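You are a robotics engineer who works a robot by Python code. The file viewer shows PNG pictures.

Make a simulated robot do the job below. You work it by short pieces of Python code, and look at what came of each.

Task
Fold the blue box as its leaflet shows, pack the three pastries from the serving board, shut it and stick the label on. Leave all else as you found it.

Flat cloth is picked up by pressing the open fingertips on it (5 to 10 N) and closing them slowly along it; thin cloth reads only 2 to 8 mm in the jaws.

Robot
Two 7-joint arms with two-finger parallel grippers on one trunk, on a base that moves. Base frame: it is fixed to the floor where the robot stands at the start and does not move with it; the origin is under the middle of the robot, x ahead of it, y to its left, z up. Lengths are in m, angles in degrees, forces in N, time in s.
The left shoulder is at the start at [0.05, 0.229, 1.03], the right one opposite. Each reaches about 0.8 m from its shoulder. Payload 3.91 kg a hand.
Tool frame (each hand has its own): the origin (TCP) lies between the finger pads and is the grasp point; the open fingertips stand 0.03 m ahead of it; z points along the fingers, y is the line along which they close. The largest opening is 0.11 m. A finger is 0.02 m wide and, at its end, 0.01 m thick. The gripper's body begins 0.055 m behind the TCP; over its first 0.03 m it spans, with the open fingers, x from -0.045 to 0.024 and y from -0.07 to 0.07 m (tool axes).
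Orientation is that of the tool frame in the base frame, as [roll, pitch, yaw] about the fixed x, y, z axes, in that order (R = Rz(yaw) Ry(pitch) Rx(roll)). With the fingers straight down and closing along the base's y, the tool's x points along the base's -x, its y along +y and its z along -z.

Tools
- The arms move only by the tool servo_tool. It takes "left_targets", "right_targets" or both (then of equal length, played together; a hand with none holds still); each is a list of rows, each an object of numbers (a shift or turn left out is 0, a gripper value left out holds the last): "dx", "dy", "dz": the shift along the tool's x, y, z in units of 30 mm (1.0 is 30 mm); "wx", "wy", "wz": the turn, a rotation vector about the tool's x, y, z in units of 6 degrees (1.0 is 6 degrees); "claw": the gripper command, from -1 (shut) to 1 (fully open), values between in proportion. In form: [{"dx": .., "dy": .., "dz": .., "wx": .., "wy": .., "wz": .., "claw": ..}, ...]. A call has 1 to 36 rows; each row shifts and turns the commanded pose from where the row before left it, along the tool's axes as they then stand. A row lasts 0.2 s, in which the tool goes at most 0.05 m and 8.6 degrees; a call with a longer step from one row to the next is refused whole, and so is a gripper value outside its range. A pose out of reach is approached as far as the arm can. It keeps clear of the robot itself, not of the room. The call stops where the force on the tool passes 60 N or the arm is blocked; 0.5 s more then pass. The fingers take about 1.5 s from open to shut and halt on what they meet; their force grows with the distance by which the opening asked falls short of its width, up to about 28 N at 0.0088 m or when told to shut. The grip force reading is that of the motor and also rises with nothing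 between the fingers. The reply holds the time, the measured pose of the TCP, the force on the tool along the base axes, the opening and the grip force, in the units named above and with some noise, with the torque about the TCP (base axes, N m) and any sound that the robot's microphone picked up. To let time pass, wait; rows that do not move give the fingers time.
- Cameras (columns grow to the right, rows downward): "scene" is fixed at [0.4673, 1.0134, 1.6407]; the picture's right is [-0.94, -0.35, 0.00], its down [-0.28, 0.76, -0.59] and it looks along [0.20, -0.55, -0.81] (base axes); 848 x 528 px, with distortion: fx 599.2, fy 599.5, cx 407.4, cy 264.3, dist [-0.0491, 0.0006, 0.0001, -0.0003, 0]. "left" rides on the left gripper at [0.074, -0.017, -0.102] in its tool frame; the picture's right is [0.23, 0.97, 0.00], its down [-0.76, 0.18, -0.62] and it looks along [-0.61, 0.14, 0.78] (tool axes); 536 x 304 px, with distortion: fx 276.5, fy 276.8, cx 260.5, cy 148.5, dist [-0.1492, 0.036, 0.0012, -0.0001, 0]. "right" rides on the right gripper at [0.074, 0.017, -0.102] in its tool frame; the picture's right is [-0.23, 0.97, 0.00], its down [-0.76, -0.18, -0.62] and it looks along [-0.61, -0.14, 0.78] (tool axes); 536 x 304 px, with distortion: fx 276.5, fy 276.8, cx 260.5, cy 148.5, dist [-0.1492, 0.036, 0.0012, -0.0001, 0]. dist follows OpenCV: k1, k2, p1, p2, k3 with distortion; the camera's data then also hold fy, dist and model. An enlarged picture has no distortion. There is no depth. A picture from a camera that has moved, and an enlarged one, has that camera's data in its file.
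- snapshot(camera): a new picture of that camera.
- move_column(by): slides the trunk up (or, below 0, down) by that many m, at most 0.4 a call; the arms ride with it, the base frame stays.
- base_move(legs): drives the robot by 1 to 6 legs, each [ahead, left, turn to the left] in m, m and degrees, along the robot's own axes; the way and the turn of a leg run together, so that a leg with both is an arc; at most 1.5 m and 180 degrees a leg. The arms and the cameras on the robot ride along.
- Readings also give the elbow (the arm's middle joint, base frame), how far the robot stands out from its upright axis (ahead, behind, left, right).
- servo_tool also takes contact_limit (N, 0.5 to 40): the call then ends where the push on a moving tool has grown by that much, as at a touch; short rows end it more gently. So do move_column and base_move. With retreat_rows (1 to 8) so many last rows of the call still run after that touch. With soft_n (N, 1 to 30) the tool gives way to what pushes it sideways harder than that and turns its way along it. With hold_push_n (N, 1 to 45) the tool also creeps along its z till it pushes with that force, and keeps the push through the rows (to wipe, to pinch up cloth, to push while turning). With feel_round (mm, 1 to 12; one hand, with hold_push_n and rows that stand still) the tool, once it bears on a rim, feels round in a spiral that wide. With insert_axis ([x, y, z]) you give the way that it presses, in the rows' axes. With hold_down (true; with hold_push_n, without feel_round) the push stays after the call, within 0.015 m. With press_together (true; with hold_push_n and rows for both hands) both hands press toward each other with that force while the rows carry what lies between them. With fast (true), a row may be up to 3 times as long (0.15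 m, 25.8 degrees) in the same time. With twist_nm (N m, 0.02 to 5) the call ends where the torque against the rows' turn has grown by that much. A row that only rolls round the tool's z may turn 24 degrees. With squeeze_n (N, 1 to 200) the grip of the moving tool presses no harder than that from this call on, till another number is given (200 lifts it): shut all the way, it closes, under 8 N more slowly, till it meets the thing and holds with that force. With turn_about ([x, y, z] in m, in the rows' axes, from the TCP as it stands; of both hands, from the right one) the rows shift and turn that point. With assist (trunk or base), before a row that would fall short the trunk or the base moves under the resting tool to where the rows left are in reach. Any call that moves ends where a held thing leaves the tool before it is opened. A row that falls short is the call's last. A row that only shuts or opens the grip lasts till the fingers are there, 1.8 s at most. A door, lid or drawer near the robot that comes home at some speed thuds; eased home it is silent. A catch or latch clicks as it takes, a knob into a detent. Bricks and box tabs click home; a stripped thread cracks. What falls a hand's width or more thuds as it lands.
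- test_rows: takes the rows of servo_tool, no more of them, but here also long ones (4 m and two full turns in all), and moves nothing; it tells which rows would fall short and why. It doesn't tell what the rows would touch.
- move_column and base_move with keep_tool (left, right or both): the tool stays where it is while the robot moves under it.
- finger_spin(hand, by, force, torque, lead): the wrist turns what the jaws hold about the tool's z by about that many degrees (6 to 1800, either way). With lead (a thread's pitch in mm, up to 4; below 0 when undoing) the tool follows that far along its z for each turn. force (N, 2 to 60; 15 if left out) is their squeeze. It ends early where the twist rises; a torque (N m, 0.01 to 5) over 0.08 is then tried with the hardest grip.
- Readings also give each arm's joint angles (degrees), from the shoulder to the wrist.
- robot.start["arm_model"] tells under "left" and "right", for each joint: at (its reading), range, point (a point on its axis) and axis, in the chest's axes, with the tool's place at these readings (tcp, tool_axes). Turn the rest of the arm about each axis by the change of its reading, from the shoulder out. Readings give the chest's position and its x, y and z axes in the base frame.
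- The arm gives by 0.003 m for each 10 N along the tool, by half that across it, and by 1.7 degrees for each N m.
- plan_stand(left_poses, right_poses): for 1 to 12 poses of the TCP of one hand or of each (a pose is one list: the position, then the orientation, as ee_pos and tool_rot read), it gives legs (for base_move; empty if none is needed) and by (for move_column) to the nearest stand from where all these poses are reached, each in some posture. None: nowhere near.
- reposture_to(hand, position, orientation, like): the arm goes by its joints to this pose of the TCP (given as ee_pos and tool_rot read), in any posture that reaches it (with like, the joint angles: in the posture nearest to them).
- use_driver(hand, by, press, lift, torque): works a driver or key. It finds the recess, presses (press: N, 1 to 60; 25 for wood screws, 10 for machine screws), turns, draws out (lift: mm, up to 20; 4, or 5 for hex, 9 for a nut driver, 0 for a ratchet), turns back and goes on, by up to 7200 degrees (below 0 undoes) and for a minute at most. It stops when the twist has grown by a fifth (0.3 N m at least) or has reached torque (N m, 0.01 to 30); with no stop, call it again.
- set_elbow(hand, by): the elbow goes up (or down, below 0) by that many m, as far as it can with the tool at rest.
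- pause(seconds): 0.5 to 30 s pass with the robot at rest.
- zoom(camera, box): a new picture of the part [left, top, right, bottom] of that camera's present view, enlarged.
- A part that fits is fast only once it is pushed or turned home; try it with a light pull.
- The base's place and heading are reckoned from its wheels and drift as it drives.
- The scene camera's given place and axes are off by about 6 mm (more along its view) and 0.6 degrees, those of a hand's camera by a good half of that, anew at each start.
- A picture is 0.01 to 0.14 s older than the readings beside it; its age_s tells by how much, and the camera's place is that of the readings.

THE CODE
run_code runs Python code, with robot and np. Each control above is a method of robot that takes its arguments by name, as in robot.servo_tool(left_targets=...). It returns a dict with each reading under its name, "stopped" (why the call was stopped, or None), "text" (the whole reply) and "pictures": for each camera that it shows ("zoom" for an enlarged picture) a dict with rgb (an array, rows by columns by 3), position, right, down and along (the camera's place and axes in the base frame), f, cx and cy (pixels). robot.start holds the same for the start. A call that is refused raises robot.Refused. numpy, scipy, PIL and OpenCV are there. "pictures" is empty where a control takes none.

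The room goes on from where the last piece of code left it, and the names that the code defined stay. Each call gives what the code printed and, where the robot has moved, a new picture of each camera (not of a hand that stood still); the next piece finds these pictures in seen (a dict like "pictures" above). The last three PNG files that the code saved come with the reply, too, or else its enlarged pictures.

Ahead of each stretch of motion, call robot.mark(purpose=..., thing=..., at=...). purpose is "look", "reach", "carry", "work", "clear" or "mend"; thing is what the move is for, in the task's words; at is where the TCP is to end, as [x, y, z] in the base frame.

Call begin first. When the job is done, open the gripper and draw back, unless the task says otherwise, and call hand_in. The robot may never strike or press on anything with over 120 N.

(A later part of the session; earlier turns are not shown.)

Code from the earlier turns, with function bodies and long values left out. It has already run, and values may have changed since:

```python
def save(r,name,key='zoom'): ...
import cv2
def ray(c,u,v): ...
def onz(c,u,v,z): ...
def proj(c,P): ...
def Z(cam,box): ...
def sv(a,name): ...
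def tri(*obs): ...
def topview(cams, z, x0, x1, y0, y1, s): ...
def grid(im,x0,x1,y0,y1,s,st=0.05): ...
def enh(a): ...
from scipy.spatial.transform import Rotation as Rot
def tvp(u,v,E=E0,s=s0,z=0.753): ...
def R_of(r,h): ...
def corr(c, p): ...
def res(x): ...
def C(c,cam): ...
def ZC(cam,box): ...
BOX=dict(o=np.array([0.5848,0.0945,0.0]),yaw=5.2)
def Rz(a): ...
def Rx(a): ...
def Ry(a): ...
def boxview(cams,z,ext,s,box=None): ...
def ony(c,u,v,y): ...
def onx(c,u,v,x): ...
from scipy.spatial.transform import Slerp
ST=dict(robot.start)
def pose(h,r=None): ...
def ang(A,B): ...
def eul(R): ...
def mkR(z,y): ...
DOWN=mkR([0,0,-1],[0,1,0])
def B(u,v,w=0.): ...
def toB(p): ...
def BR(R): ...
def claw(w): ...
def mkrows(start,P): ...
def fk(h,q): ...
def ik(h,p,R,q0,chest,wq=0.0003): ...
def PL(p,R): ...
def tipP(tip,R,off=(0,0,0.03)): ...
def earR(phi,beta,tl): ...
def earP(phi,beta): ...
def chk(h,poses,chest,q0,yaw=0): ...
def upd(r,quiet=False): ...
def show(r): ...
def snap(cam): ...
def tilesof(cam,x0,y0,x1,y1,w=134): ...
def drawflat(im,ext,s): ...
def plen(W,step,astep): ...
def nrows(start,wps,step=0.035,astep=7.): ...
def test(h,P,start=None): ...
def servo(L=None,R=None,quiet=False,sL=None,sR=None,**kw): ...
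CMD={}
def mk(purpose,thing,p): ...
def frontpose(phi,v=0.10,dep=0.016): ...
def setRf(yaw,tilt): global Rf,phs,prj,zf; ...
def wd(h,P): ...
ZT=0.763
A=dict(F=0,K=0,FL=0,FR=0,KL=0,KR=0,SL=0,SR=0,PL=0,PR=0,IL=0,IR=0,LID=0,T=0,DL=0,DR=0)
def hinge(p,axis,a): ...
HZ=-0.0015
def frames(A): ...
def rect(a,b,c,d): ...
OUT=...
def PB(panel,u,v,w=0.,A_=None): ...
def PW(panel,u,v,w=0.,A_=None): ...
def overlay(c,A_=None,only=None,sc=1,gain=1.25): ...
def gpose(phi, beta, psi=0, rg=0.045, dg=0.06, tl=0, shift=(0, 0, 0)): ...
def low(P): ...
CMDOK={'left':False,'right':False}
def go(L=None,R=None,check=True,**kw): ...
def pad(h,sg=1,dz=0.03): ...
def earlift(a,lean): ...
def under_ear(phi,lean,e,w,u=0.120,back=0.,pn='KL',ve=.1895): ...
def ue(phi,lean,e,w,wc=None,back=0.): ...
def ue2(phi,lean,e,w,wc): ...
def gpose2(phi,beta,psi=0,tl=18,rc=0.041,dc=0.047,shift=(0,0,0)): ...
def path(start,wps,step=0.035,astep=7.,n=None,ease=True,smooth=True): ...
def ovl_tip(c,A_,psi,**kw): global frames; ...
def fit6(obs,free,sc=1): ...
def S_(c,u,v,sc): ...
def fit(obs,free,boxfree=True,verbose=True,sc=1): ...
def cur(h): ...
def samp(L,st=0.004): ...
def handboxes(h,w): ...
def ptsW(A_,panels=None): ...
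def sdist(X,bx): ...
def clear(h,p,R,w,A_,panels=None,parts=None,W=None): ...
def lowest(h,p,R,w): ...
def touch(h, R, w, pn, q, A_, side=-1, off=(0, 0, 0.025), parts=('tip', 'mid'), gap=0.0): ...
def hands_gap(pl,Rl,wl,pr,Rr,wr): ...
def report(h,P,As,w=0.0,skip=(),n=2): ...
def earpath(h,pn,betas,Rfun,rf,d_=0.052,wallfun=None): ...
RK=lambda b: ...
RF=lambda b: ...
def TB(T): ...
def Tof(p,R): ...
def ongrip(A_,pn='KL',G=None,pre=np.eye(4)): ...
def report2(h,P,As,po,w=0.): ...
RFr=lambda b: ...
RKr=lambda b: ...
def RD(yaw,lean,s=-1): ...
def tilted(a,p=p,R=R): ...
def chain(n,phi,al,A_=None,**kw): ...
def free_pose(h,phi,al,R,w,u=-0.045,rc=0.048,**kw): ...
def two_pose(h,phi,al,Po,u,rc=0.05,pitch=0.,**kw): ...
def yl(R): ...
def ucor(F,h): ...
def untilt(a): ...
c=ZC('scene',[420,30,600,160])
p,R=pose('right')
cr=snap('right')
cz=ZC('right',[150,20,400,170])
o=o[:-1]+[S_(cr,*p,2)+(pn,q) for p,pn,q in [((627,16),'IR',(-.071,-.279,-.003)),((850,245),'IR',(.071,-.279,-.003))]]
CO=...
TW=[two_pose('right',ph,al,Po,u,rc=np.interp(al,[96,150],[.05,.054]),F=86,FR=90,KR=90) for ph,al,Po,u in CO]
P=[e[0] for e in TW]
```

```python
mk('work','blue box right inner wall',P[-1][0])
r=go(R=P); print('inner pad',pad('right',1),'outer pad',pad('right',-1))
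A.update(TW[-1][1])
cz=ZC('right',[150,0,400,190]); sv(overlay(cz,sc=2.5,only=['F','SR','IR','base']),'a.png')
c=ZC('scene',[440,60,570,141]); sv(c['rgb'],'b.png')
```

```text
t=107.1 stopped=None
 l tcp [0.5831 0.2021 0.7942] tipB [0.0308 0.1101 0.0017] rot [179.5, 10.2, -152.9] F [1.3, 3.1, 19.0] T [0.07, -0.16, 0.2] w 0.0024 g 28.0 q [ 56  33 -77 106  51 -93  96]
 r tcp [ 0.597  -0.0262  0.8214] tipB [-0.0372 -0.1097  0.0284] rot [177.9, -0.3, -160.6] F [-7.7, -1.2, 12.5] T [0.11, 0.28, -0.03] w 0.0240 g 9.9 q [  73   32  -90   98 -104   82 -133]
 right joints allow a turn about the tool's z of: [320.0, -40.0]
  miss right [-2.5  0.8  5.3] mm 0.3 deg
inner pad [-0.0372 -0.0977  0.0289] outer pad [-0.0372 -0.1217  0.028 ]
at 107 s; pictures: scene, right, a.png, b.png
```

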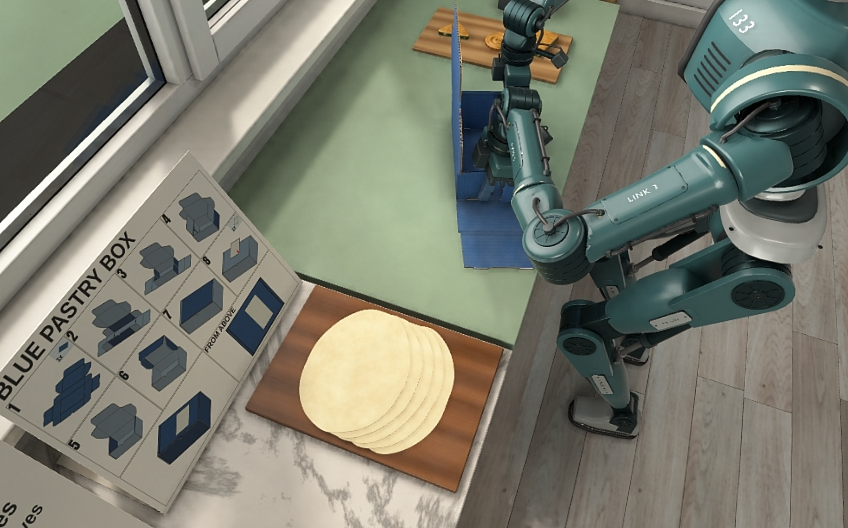

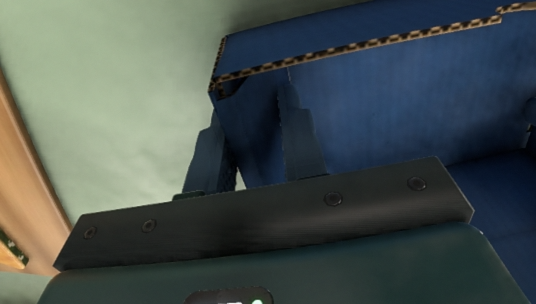

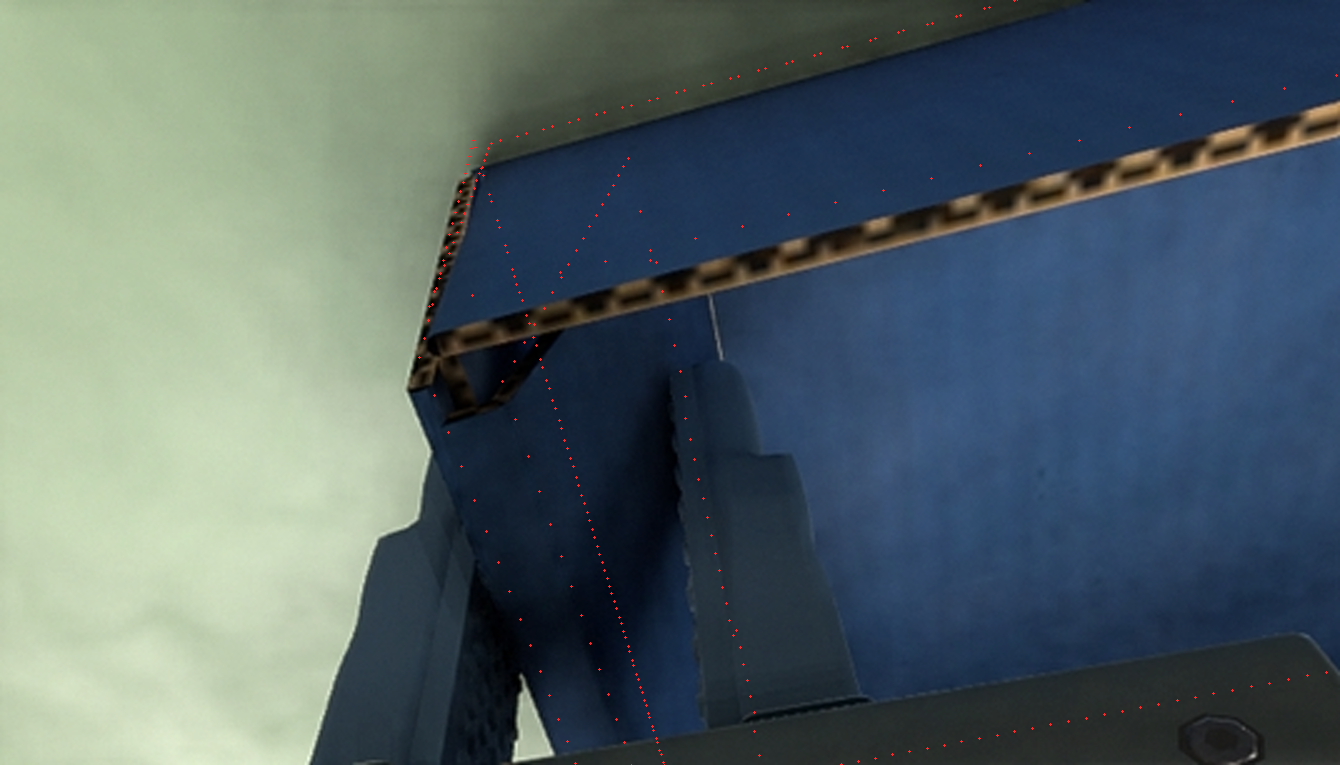

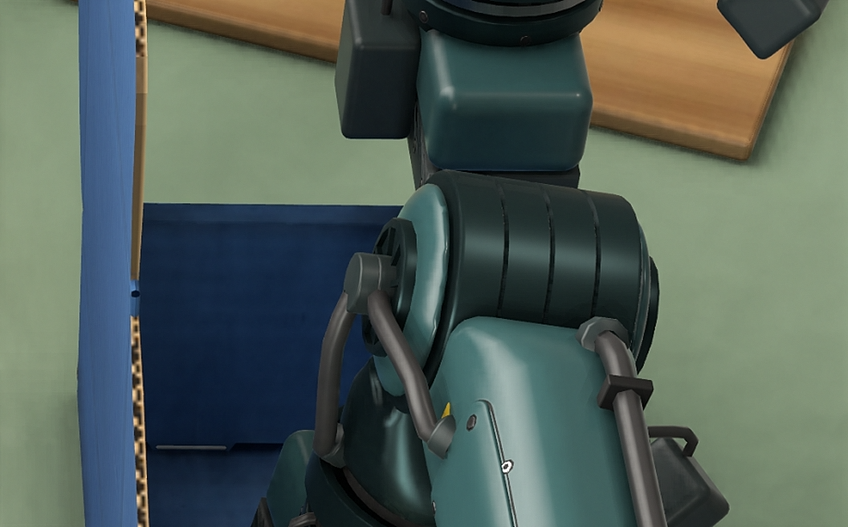

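```python
p,R=pose('right'); vv=Rz(BOX['yaw'])[:,1]; uu_=Rz(BOX['yaw'])[:,0]
Rv=BR(DOWN); sl=Slerp([0,1],Rot.from_matrix([R,Rv]))
P=[(p-vv*(0.024-w)/2+[0,0,dz],sl(t).as_matrix(),wc) for w,wc,dz,t in((.022,.018,-0.001,.2),(.019,.015,0,.4),(.016,.012,0.0005,.6),(.013,.009,0.0005,.8),(.011,.005,0,1),(.0105,0,0,1))]
P+=[P[-1]]
mk('work','blue box right inner wall',P[-1][0])
r=go(R=P); print('inner pad',pad('right',1),'outer pad',pad('right',-1))
cz=ZC('right',[150,0,400,190]); sv(overlay(cz,sc=2.5,only=['base']),'a.png')
c=ZC('scene',[440,60,570,141]); sv(np.clip(c['rgb']*1.6,0,255),'b.png')
```

```text
t=108.9 stopped=None
 l tcp [0.5827 0.2013 0.7943] tipB [0.0302 0.1094 0.0018] rot [179.7, 10.2, -153.0] F [0.5, 1.2, 19.1] T [0.1, -0.25, 0.24] w 0.0024 g 27.6 q [ 56  33 -77 106  51 -93  96]
 r tcp [ 0.5978 -0.0283  0.8239] tipB [-0.0371 -0.1122  0.0309] rot [178.4, -0.1, -160.5] F [-1.8, 6.7, -0.3] T [0.54, 0.43, 0.14] w 0.0221 g 27.3 q [  74   33  -90   98 -104   82 -133]
 right joints allow a turn about the tool's z of: [320.0, -40.0]
  miss right [-1.4  4.3  2.5] mm 1.6 deg
inner pad [-0.0371 -0.1012  0.0312] outer pad [-0.0371 -0.1233  0.0306]
at 109 s; pictures: scene, a.png, b.png
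```

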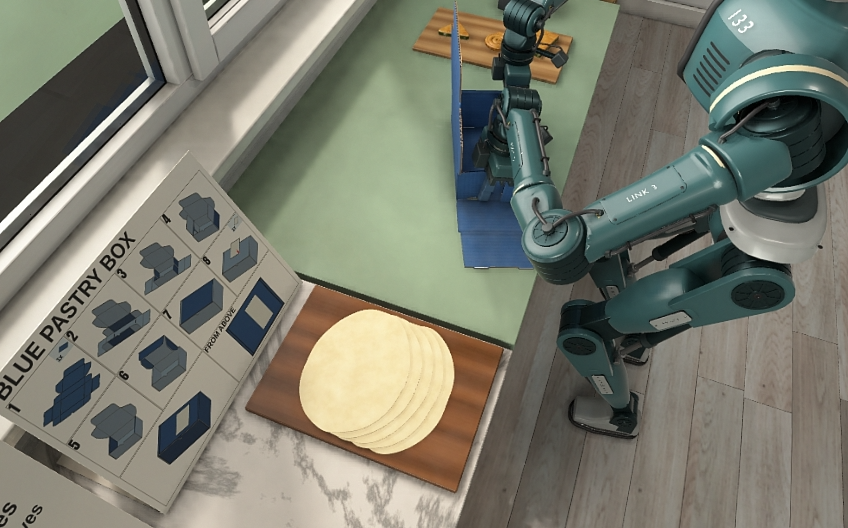

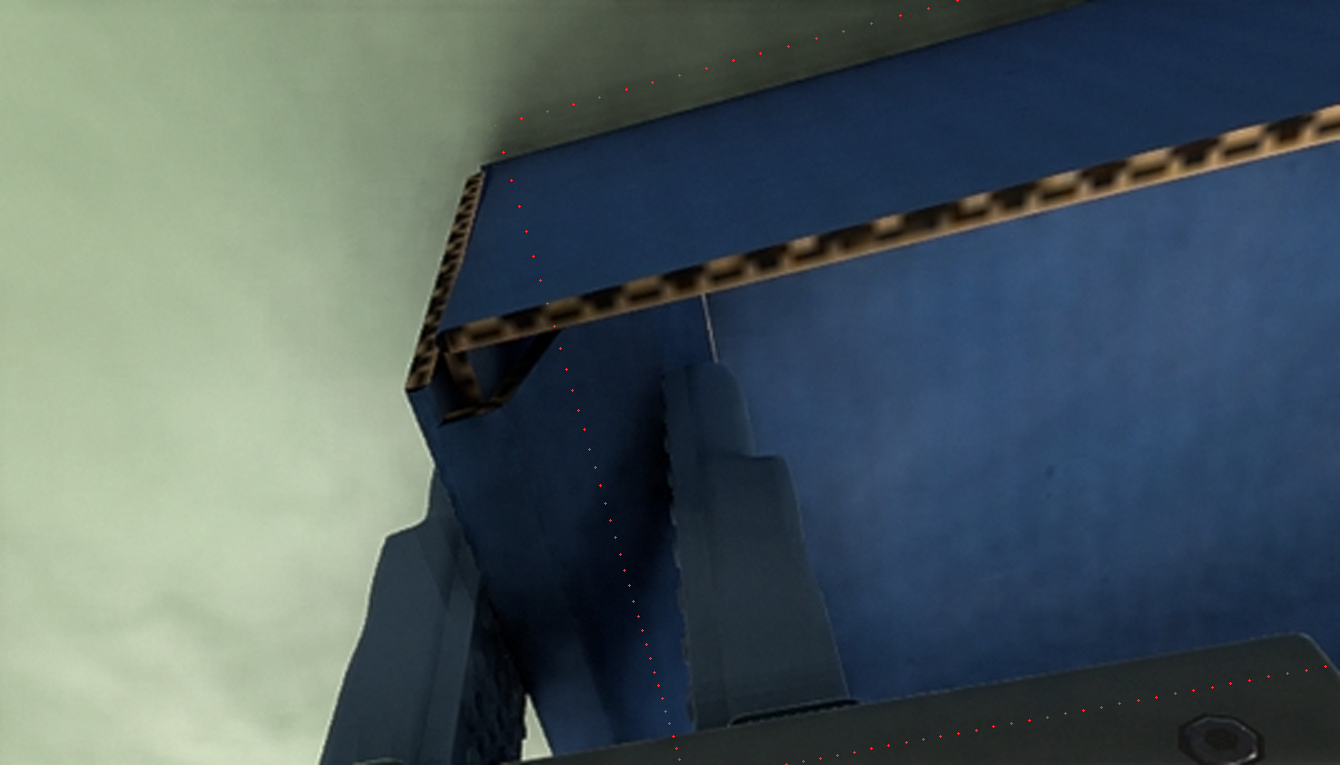

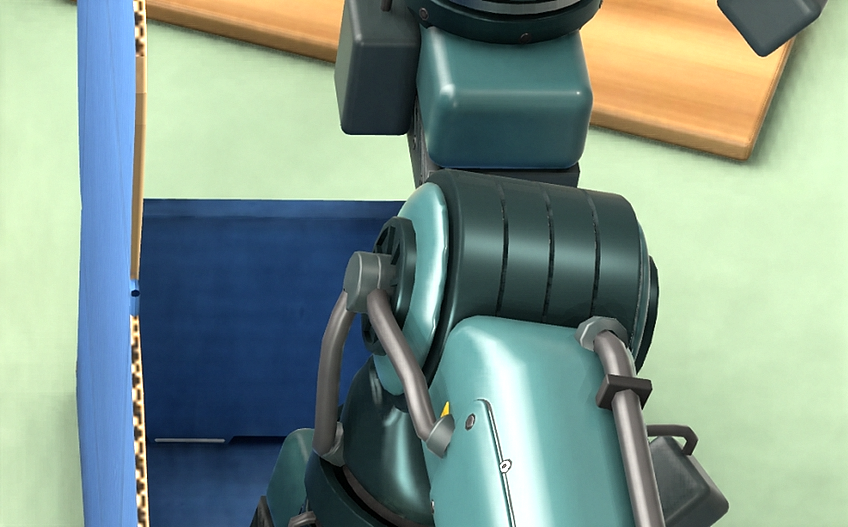

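```python
p,R=pose('right'); F=np.array(ST['right_ft_force']); print('floor gap',lowest('right',p,R,0.022))
c0=cur('right'); print((c0[0]-p)*1000)
po=p+R@[0,-0.011,0.0298]; Po=toB(po); Po[1]+=0.0008
def po_pose(Po,w,lean,wc=None,h='right'):
    s=-1 if h=='right' else 1; Rr=BR(Rx(-s*lean)@DOWN); return (tipP(B(*Po),Rr,(0,s*w/2,0.0298)),Rr,w if wc is None else wc)
P=[po_pose(Po+[0,-.001,0],.026,1,.030),po_pose(Po+[0,-.0015,-.006],.031,0,.034),po_pose(Po+[0,-.0015,-.016],.034,-1,.035),po_pose(Po+[0,-.001,-.0235],.035,-1,.035)]
Pb=Po+[0,0,-.0245]
P+=[po_pose(Pb,.031,0,.024),po_pose(Pb,.027,2,.016),po_pose(Pb,.023,4,.008),po_pose(Pb,.019,6,0),po_pose(Pb,.016,8,0),po_pose(Pb,.016,8,0)]
CMDOK['right']=True; cur0=CMD['right']
mk('work','blue box right inner wall',P[-1][0])
r=servo(R=P,sR=cur0); print('inner pad',pad('right',1),'outer pad',pad('right',-1))
cz=ZC('right',[150,0,400,190]); sv(overlay(cz,sc=2.5,only=['base']),'a.png')
c=ZC('scene',[440,60,570,141]); sv(np.clip(c['rgb']*1.6,0,255),'b.png')
```

```text
floor gap (np.float64(0.03350838073680973), 'tip-')
[ 1.4402 -4.2674 -2.5   ]
t=111.3 stopped=None
 l tcp [0.5827 0.2013 0.7943] tipB [0.0302 0.1094 0.0018] rot [179.7, 10.3, -152.9] F [0.3, 0.4, 19.7] T [0.11, -0.22, 0.23] w 0.0024 g 27.5 q [ 56  33 -77 106  51 -93  96]
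 r tcp [ 0.6006 -0.0343  0.8049] tipB [-0.0363 -0.1166  0.0121] rot [174.1, 0.2, -160.6] F [-0.5, 2.5, 7.7] T [-1.06, -0.19, 0.04] w 0.0146 g 25.9 q [  71   34  -90   97 -103   77 -137]
 right joints allow a turn about the tool's z of: [330.0, -30.0]
  miss right [ 1.  -0.7  5. ] mm 2.1 deg
inner pad [-0.0363 -0.1093  0.0128] outer pad [-0.0363 -0.1238  0.0113]
at 111 s; pictures: scene, right, a.png, b.png
```

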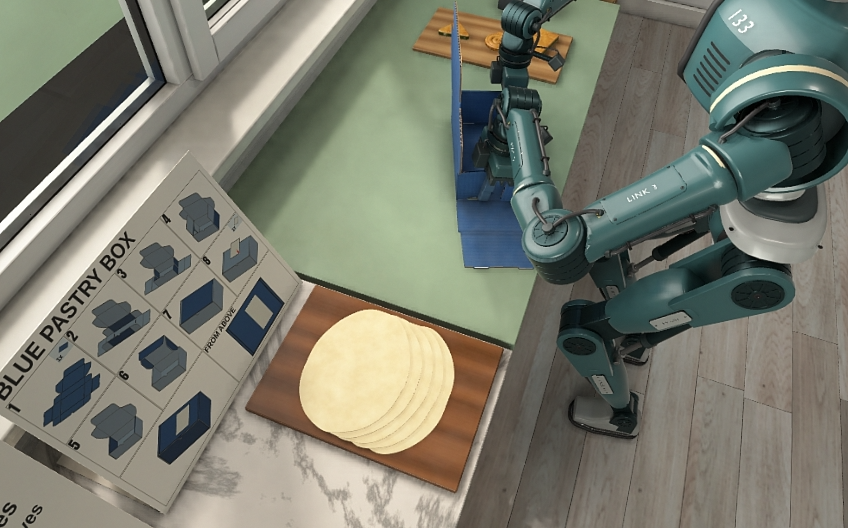

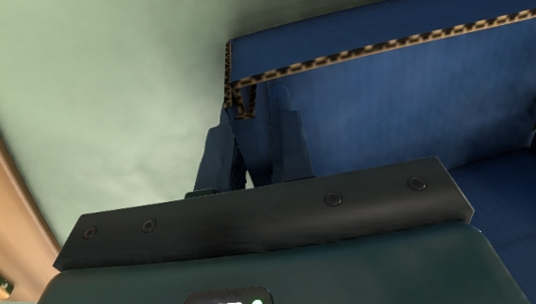

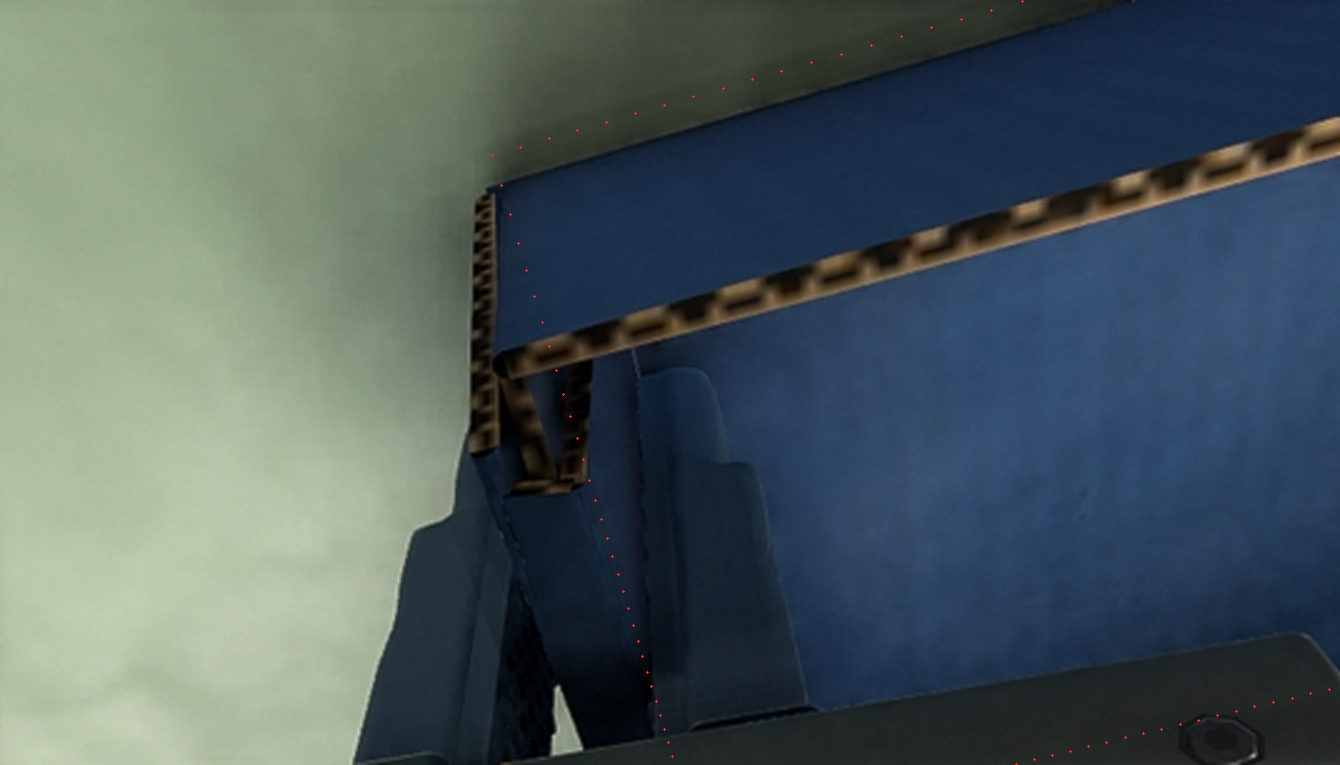

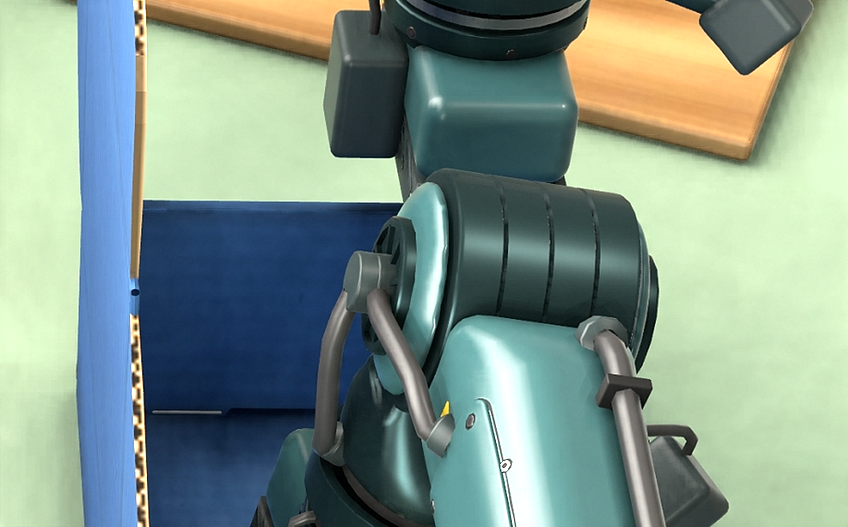

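```python
import inspect
print(OUT)
cs=snap('scene'); cr=snap('right'); cl=snap('left')
sv(cs['rgb'],'a.png'); sv(cv2.resize(np.asarray(cr['rgb']),None,fx=2,fy=2,interpolation=cv2.INTER_CUBIC),'b.png'); sv(cv2.resize(np.asarray(cl['rgb']),None,fx=2,fy=2,interpolation=cv2.INTER_CUBIC),'c.png')
```

```text
{'base': [(-0.077, -0.1205), (0.077, -0.1205), (0.077, 0.1205), (-0.077, 0.1205)], 'F': [(-0.154, -0.118), (-0.077, -0.118), (-0.077, 0.118), (-0.154, 0.118)], 'K': [(0.077, -0.118), (0.1545, -0.118), (0.1545, 0.118), (0.077, 0.118)], 'LID': [(0.1545, -0.1095), (0.3045, -0.1095), (0.3045, 0.1095), (0.1545, 0.1095)], 'T': [(0.3045, -0.105), (0.353, -0.105), (0.369, -0.098), (0.376, -0.082), (0.376, 0.082), (0.369, 0.098), (0.353, 0.105), (0.3045, 0.105)], 'FL': [(-0.08, 0.1175), (-0.08, 0.186), (-0.084, 0.19), (-0.136, 0.19), (-0.1485, 0.166), (-0.152, 0.1175)], 'KL': [(0.08, 0.1175), (0.08, 0.186), (0.084, 0.19), (0.136, 0.19), (0.1485, 0.166), (0.152, 0.1175)], 'SL': [(-0.078, 0.1205), (0.078, 0.1205), (0.078, 0.1975), (-0.078, 0.1975)], 'PL': [(-0.074, 0.1975), (0.074, 0.1975), (0.074, 0.2045), (-0.074, 0.2045)], 'IL': [(-0.074, 0.2045), (-0.071, 0.279), (-0.055, 0.279), (-0.053, 0.283), (-0.028, 0.283), (-0.026, 0.279), (0.026, 0.279), (0.028, 0.283), (0.053, 0.283), (0.055, 0.279), (0.071, 0.279), (0.074, 0.2045)], 'DL': [(0.157, 0.1095), (0.16, 0.123), (0.168, 0.138), (0.185, 0.155), (0.22, 0.1775), (0.273, 0.1775), (0.298, 0.1095)], 'FR': [(-0.08, -0.1175), (-0.08, -0.186), (-0.084, -0.19), (-0.136, -0.19), (-0.1485, -0.166), (-0.152, -0.1175)], 'KR': [(0.08, -0.1175), (0.08, -0.186), (0.084, -0.19), (0.136, -0.19), (0.1485, -0.166), (0.152, -0.1175)], 'SR': [(-0.078, -0.1205), (0.078, -0.1205), (0.078, -0.1975), (-0.078, -0.1975)], 'PR': [(-0.074, -0.1975), (0.074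, -0.1975), (0.074, -0.2045), (-0.074, -0.2045)], 'IR': [(-0.074, -0.2045), (-0.071, -0.279), (-0.055, -0.279), (-0.053, -0.283), (-0.028, -0.283), (-0.026, -0.279), (0.026, -0.279), (0.028, -0.283), (0.053, -0.283), (0.055, -0.279), (0.071, -0.279), (0.074, -0.2045)], 'DR': [(0.157, -0.1095), (0.16, -0.123), (0.168, -0.138), (0.185, -0.155), (0.22, -0.1775), (0.273, -0.1775), (0.298, -0.1095)]}
at 111 s; pictures: a.png, b.png, c.png
```

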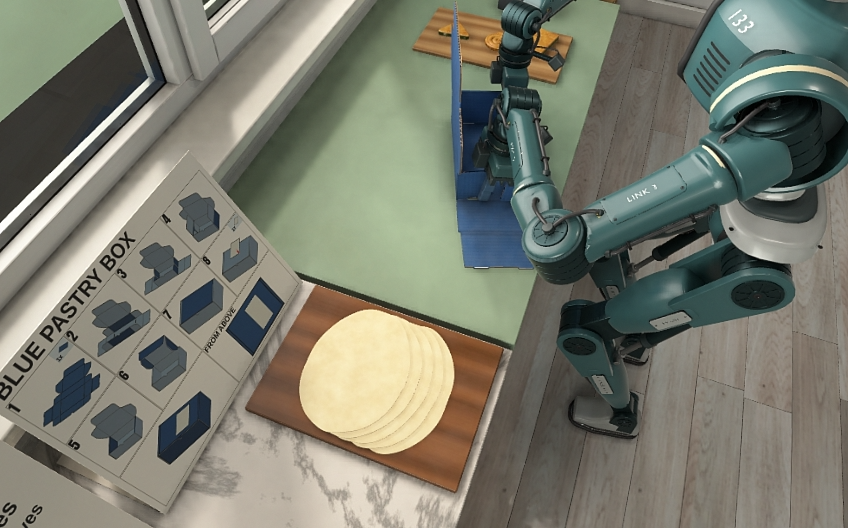

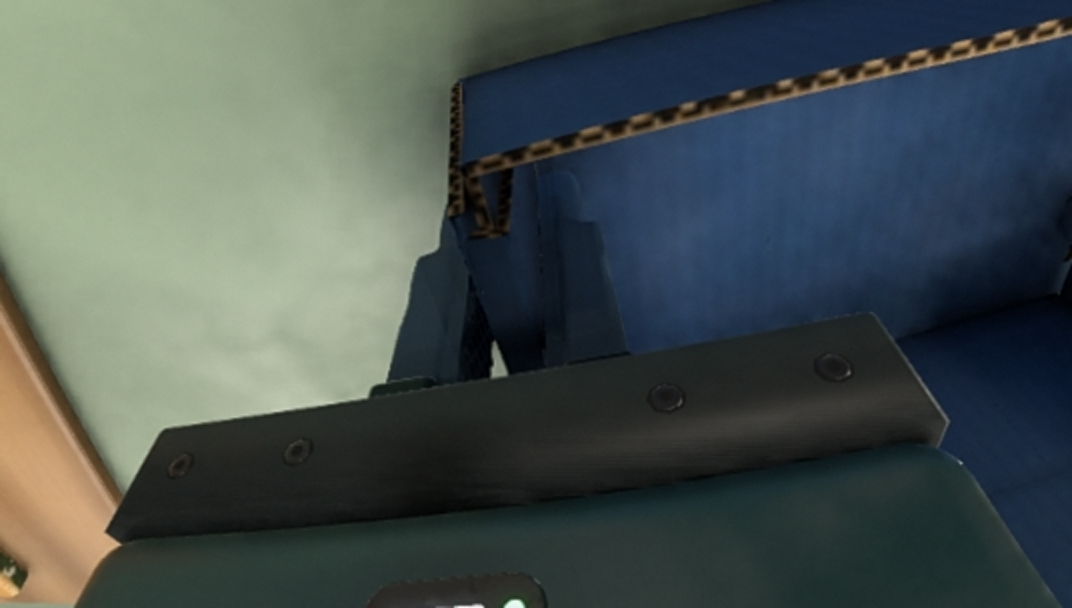

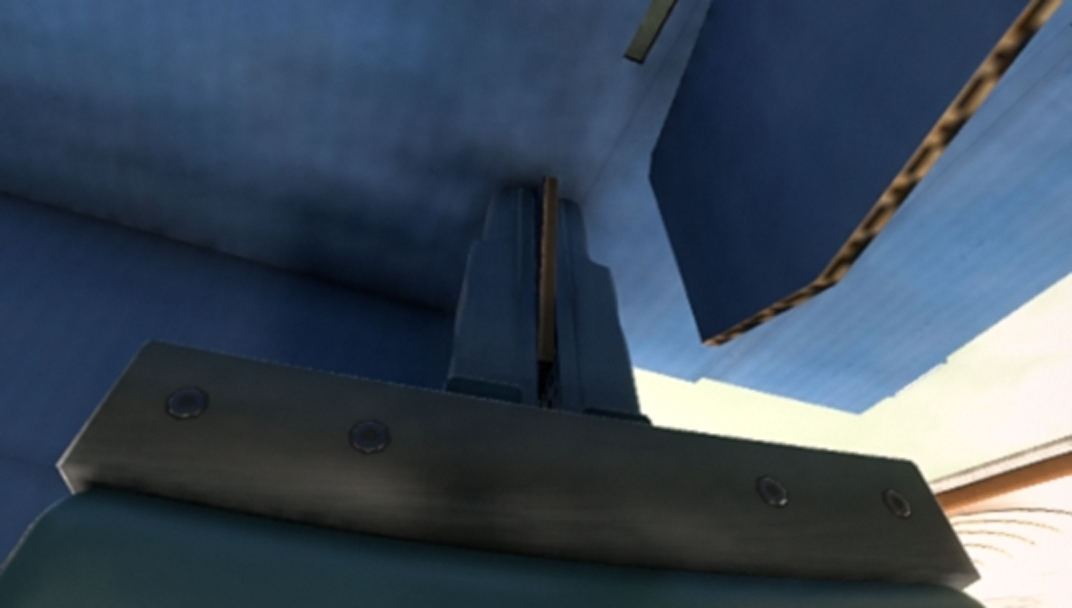

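```python
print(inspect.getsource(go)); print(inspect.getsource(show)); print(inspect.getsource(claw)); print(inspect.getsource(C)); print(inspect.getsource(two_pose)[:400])
print(ST['last']['text'])
for h in('left','right'): print(h,toB(pose(h)[0]),eul(Rz(-BOX['yaw'])@pose(h)[1]),toB(cur(h)[0]),eul(Rz(-BOX['yaw'])@cur(h)[1]))
z=ZC('scene',[440,60,560,200]); sv(z['rgb'],'a.png')
z2=ZC('right',[170,20,370,200]); sv(np.clip(np.asarray(z2['rgb'])*1.8,0,255),'b.png')
```

```text
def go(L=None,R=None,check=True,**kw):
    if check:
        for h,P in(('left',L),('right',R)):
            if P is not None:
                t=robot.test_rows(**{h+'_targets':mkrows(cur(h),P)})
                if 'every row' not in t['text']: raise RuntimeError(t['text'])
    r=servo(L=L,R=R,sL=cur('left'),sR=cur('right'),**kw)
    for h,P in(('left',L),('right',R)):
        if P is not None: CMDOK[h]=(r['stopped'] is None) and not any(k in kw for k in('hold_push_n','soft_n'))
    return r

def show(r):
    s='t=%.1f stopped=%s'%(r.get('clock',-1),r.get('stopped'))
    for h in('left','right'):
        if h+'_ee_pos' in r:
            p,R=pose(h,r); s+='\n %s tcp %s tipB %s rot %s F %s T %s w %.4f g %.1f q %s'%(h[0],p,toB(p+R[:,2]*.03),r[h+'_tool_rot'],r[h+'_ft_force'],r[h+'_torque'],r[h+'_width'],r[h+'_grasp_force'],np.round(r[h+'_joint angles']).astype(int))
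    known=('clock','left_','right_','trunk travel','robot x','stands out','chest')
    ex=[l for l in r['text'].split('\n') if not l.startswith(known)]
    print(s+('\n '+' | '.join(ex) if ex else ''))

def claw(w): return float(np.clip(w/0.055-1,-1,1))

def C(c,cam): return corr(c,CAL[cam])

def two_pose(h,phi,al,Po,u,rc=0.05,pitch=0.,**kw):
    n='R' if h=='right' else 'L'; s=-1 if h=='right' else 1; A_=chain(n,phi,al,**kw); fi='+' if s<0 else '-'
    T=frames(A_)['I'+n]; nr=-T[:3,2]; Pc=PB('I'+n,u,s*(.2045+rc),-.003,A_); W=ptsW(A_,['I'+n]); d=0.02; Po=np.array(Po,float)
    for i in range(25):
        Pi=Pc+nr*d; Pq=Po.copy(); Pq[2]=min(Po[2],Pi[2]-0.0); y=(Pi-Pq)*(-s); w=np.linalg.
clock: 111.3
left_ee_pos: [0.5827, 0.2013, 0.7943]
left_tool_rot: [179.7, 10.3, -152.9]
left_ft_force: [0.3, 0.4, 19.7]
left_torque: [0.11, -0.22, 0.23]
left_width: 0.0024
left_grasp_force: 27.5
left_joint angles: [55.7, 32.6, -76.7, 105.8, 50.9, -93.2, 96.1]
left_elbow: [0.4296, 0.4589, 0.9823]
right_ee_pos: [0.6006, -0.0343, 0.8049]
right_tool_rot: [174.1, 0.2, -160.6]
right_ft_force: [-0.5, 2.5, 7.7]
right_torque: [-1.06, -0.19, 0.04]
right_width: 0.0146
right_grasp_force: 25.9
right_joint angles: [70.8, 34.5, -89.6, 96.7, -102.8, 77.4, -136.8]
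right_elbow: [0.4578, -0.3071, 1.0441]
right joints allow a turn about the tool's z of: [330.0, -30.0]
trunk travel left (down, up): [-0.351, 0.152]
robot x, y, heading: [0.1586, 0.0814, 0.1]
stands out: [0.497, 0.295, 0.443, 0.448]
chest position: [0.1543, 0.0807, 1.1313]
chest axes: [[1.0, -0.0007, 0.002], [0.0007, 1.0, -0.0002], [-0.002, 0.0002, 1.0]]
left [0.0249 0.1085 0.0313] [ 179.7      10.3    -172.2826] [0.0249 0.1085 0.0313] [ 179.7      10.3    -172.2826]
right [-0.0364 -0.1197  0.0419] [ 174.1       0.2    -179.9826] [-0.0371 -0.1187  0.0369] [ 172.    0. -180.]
at 111 s; pictures: a.png, b.png
```

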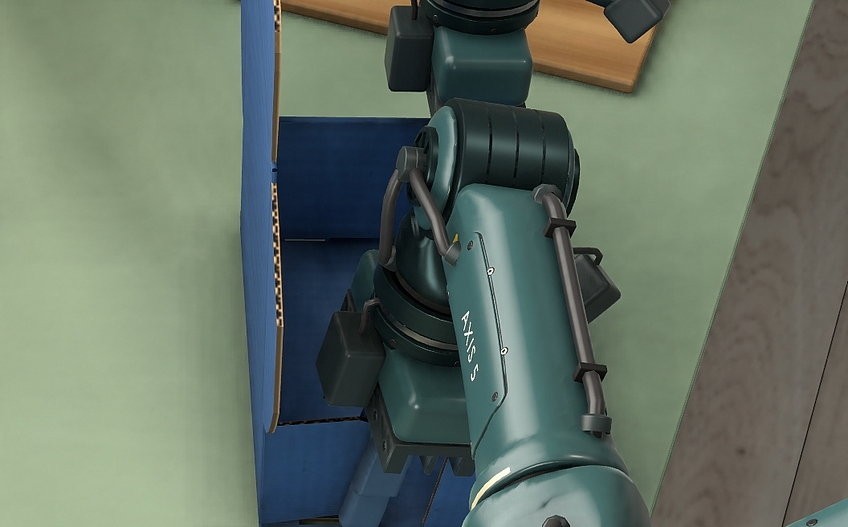

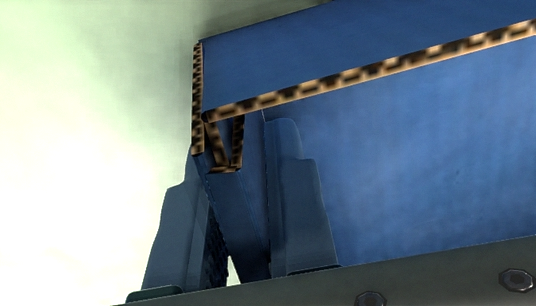

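```python
Po=pad('right',-1); print(Po,pad('right',1))
Po2=Po.copy(); Po2[2]=0.011
e1=po_pose(Po2,0.013,3,wc=0.); e2=po_pose(Po2,0.0105,0,wc=0.)
P=path(cur('right'),[e1,e2],n=4)
P+= [P[-1]]*2
mk('work','blue box: right inner wall into its slots',P[-1][0])
r=go(R=P)
z=ZC('scene',[440,60,560,200]); sv(z['rgb'],'a.png')
```

```text
[-0.0363 -0.1238  0.0113] [-0.0363 -0.1093  0.0128]
t=112.8 stopped=None
 l tcp [0.5827 0.2012 0.7943] tipB [0.0302 0.1093 0.0018] rot [179.7, 10.3, -152.9] F [0.4, 1.5, 19.6] T [0.04, -0.14, 0.18] w 0.0024 g 27.7 q [ 56  33 -77 106  51 -93  96]
 r tcp [ 0.6005 -0.0344  0.8052] tipB [-0.0364 -0.1198  0.0122] rot [-179.8, 0.3, -160.5] F [-0.1, -0.8, 3.2] T [0.02, 0.07, -0.01] w 0.0089 g 28.2 q [  72   32  -92   97 -106   81 -133]
 right joints allow a turn about the tool's z of: [330.0, -40.0]
  miss right [ 0.2 -1.1  1.4] mm 0.4 deg
at 113 s; pictures: scene, right, a.png
```

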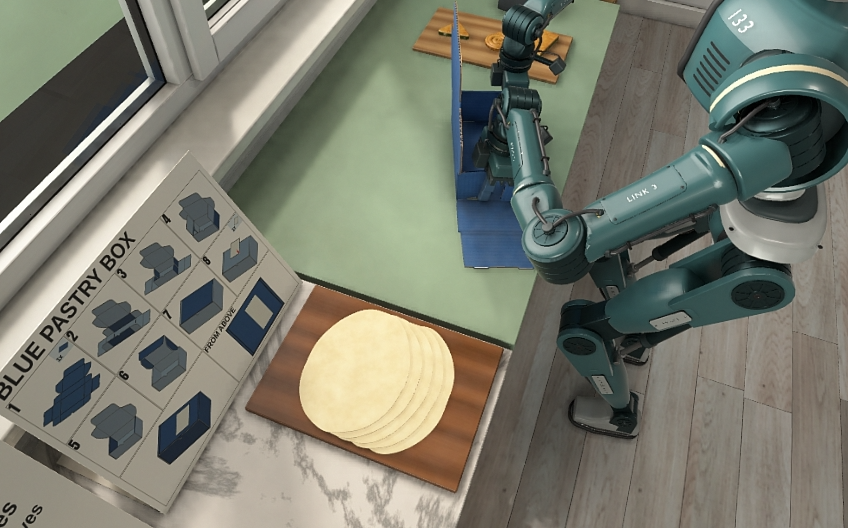

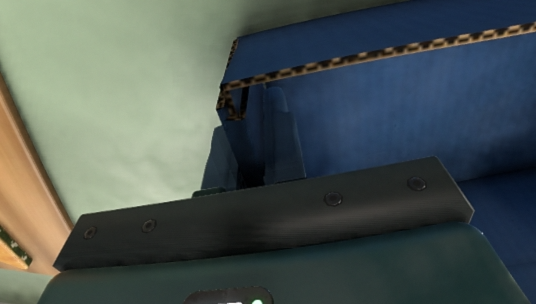

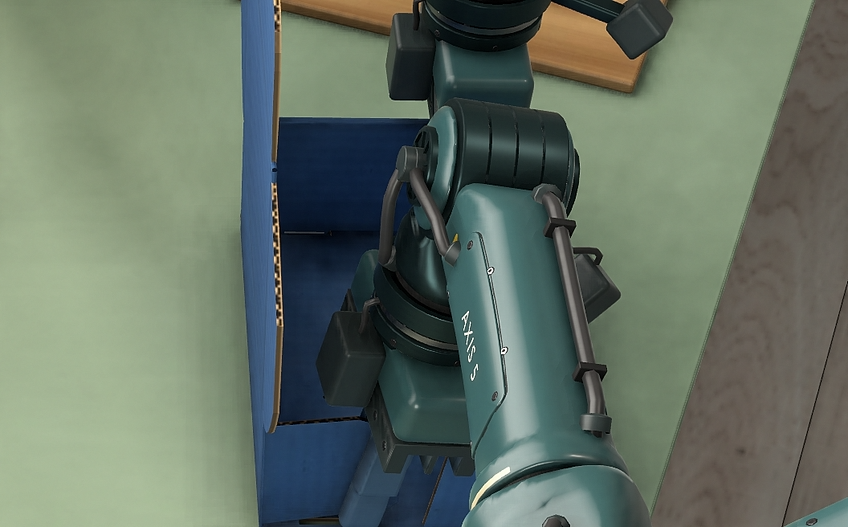

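```python
p,R=cur('right')
P=[(p+[0,0,-d],R,0.) for d in (0.002,0.0045,0.007,0.007)]
mk('work','blue box: right inner wall into its slots',P[-1][0])
r=go(R=P)
z=ZC('scene',[465,90,525,140]); sv(np.clip(np.asarray(z['rgb'])*1.8,0,255),'a.png')
z2=ZC('right',[170,20,370,200]); sv(np.clip(np.asarray(z2['rgb'])*1.8,0,255),'b.png')
```

```text
t=113.7 stopped=None
 l tcp [0.5827 0.2012 0.7943] tipB [0.0302 0.1093 0.0018] rot [179.7, 10.3, -152.9] F [0.7, 0.8, 20.0] T [0.07, -0.16, 0.16] w 0.0024 g 27.4 q [ 56  33 -77 106  51 -93  96]
 r tcp [ 0.6005 -0.0343  0.8052] tipB [-0.0363 -0.1197  0.0122] rot [-179.8, 0.3, -160.5] F [-1.5, -1.7, 16.1] T [-0.02, 0.27, 0.02] w 0.0089 g 28.7 q [  72   32  -92   97 -106   81 -133]
 right joints allow a turn about the tool's z of: [330.0, -40.0]
  miss right [ 0.2 -1.   8.4] mm 0.4 deg
at 114 s; pictures: scene, a.png, b.png
```

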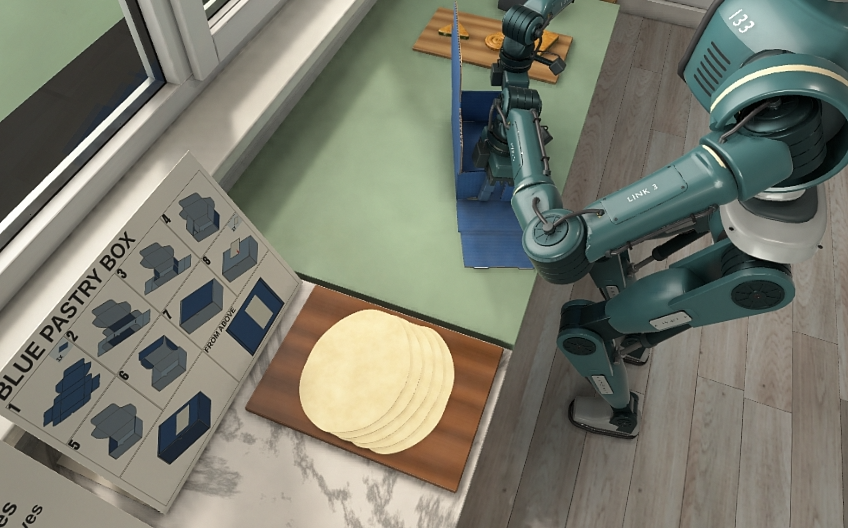

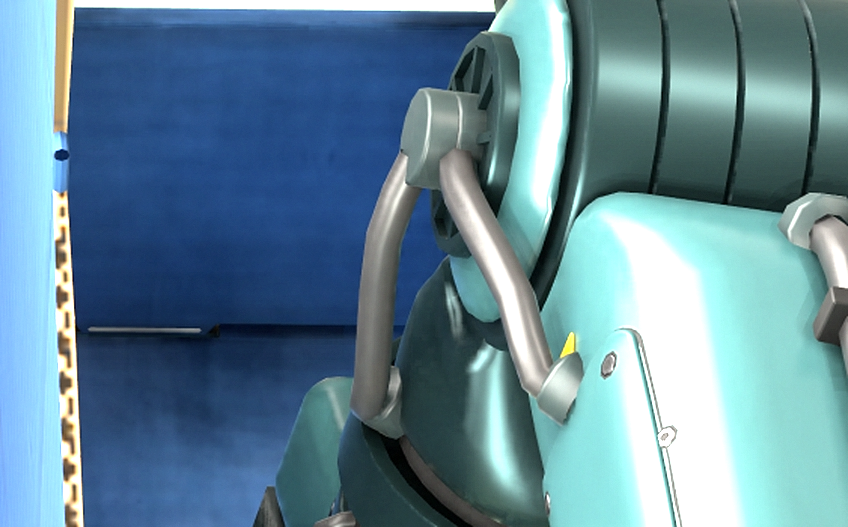

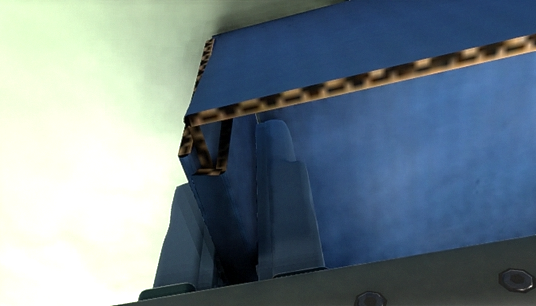

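```python
def enh(c,g=0.55,k=1.0):
    return np.clip((np.asarray(c['rgb']).astype(float)/255)**g*255*k,0,255)
zs=[ZC('scene',[466,112,496,131]) for i in range(4)]
im=np.mean([np.asarray(z['rgb']).astype(float) for z in zs],0); sv(np.clip(im*4,0,255),'a.png')
zs2=[ZC('right',[205,70,295,130]) for i in range(4)]
im=np.mean([np.asarray(z['rgb']).astype(float) for z in zs2],0); sv(np.clip(cv2.resize(im,None,fx=2,fy=2,interpolation=cv2.INTER_CUBIC)*3,0,255),'b.png')
print(zs[0]['rgb'].shape,zs2[0]['rgb'].shape)
```

```text
(527, 848, 3) (306, 536, 3)
at 114 s; pictures: a.png, b.png
```

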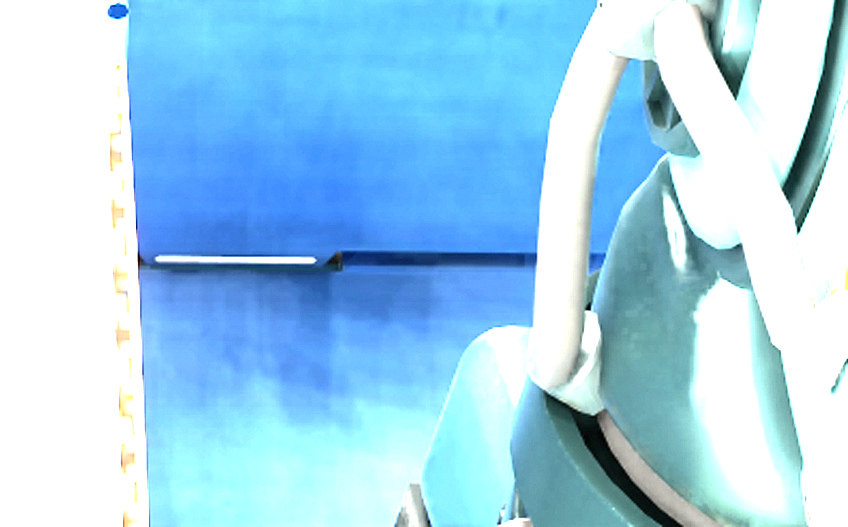

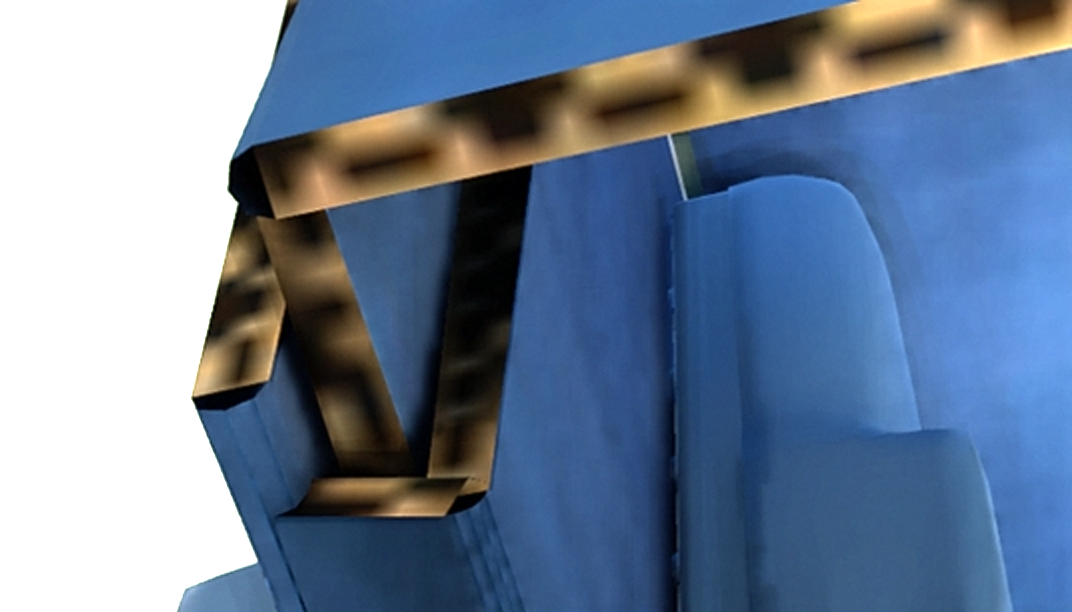

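```python
import linecache
fn=inspect.getsourcefile(enh) or enh.__code__.co_filename; print(enh.__code__.co_filename, po_pose.__code__.co_filename, two_pose.__code__.co_filename, RD.__code__.co_filename)
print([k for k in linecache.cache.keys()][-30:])
print(ST['last'].keys())
```

```text
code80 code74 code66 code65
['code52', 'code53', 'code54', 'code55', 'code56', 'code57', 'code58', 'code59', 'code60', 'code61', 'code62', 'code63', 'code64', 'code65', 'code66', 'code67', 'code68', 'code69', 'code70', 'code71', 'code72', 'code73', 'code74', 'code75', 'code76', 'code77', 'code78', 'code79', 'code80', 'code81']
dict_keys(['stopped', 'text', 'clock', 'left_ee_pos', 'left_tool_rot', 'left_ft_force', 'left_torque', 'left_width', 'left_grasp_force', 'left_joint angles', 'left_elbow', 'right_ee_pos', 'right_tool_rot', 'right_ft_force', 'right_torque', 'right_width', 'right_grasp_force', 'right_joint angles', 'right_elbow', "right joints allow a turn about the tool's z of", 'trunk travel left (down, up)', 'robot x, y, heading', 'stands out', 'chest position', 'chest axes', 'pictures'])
at 114 s; pictures: none, as the robot has not moved
```

```python
p,R=pose('right'); vv=Rz(BOX['yaw'])[:,1]; uu_=Rz(BOX['yaw'])[:,0]; Rv=BR(DOWN)
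tip0=p+R[:,2]*0.03; WALLR=tip0.copy()
def at(du,w,dv=0.): 
    q=WALLR+uu_*du+vv*dv; q[2]=ZT+w; return tipP(q,Rv)
P=[(at(0,0.0115),Rv,0.022),(at(0,0.0125),Rv,0.022)]+path((at(0,0.0125),Rv),[(at(0.012,0.05),Rv,0.022),(at(0.026,0.086),Rv,0.022)],n=4)+[(at(0.033,0.090),Rv,0.),(at(0.036,0.088),Rv,0.)]
mk('reach','top of the right side wall of the blue box',P[-1][0])
r=go(R=P)
zs=[ZC('scene',[456,85,516,135]) for i in range(2)]
im=np.mean([np.asarray(z['rgb']).astype(float) for z in zs],0); sv(np.clip(im*2.5,0,255),'a.png')
cr=snap('right'); sv(cv2.resize(enh(cr,0.7),None,fx=2,fy=2,interpolation=cv2.INTER_CUBIC).clip(0,255),'b.png')
```

```text
t=115.7 stopped=None
 l tcp [0.5827 0.2012 0.7943] tipB [0.0302 0.1093 0.0018] rot [179.7, 10.3, -152.9] F [-0.1, 1.4, 19.4] T [0.09, -0.21, 0.18] w 0.0024 g 28.2 q [ 56  33 -77 106  51 -93  96]
 r tcp [ 0.6342 -0.0238  0.8818] tipB [-0.0013 -0.1207  0.0888] rot [179.6, -0.1, -160.6] F [0.0, 0.8, 0.0] T [0.01, 0.02, -0.01] w 0.0000 g 22.1 q [  80   29  -87   92  -98   88 -137]
 right joints allow a turn about the tool's z of: [320.0, -30.0]
  miss right [-0.4 -1.4  0.8] mm 0.4 deg
at 116 s; pictures: scene, right, a.png, b.png
```

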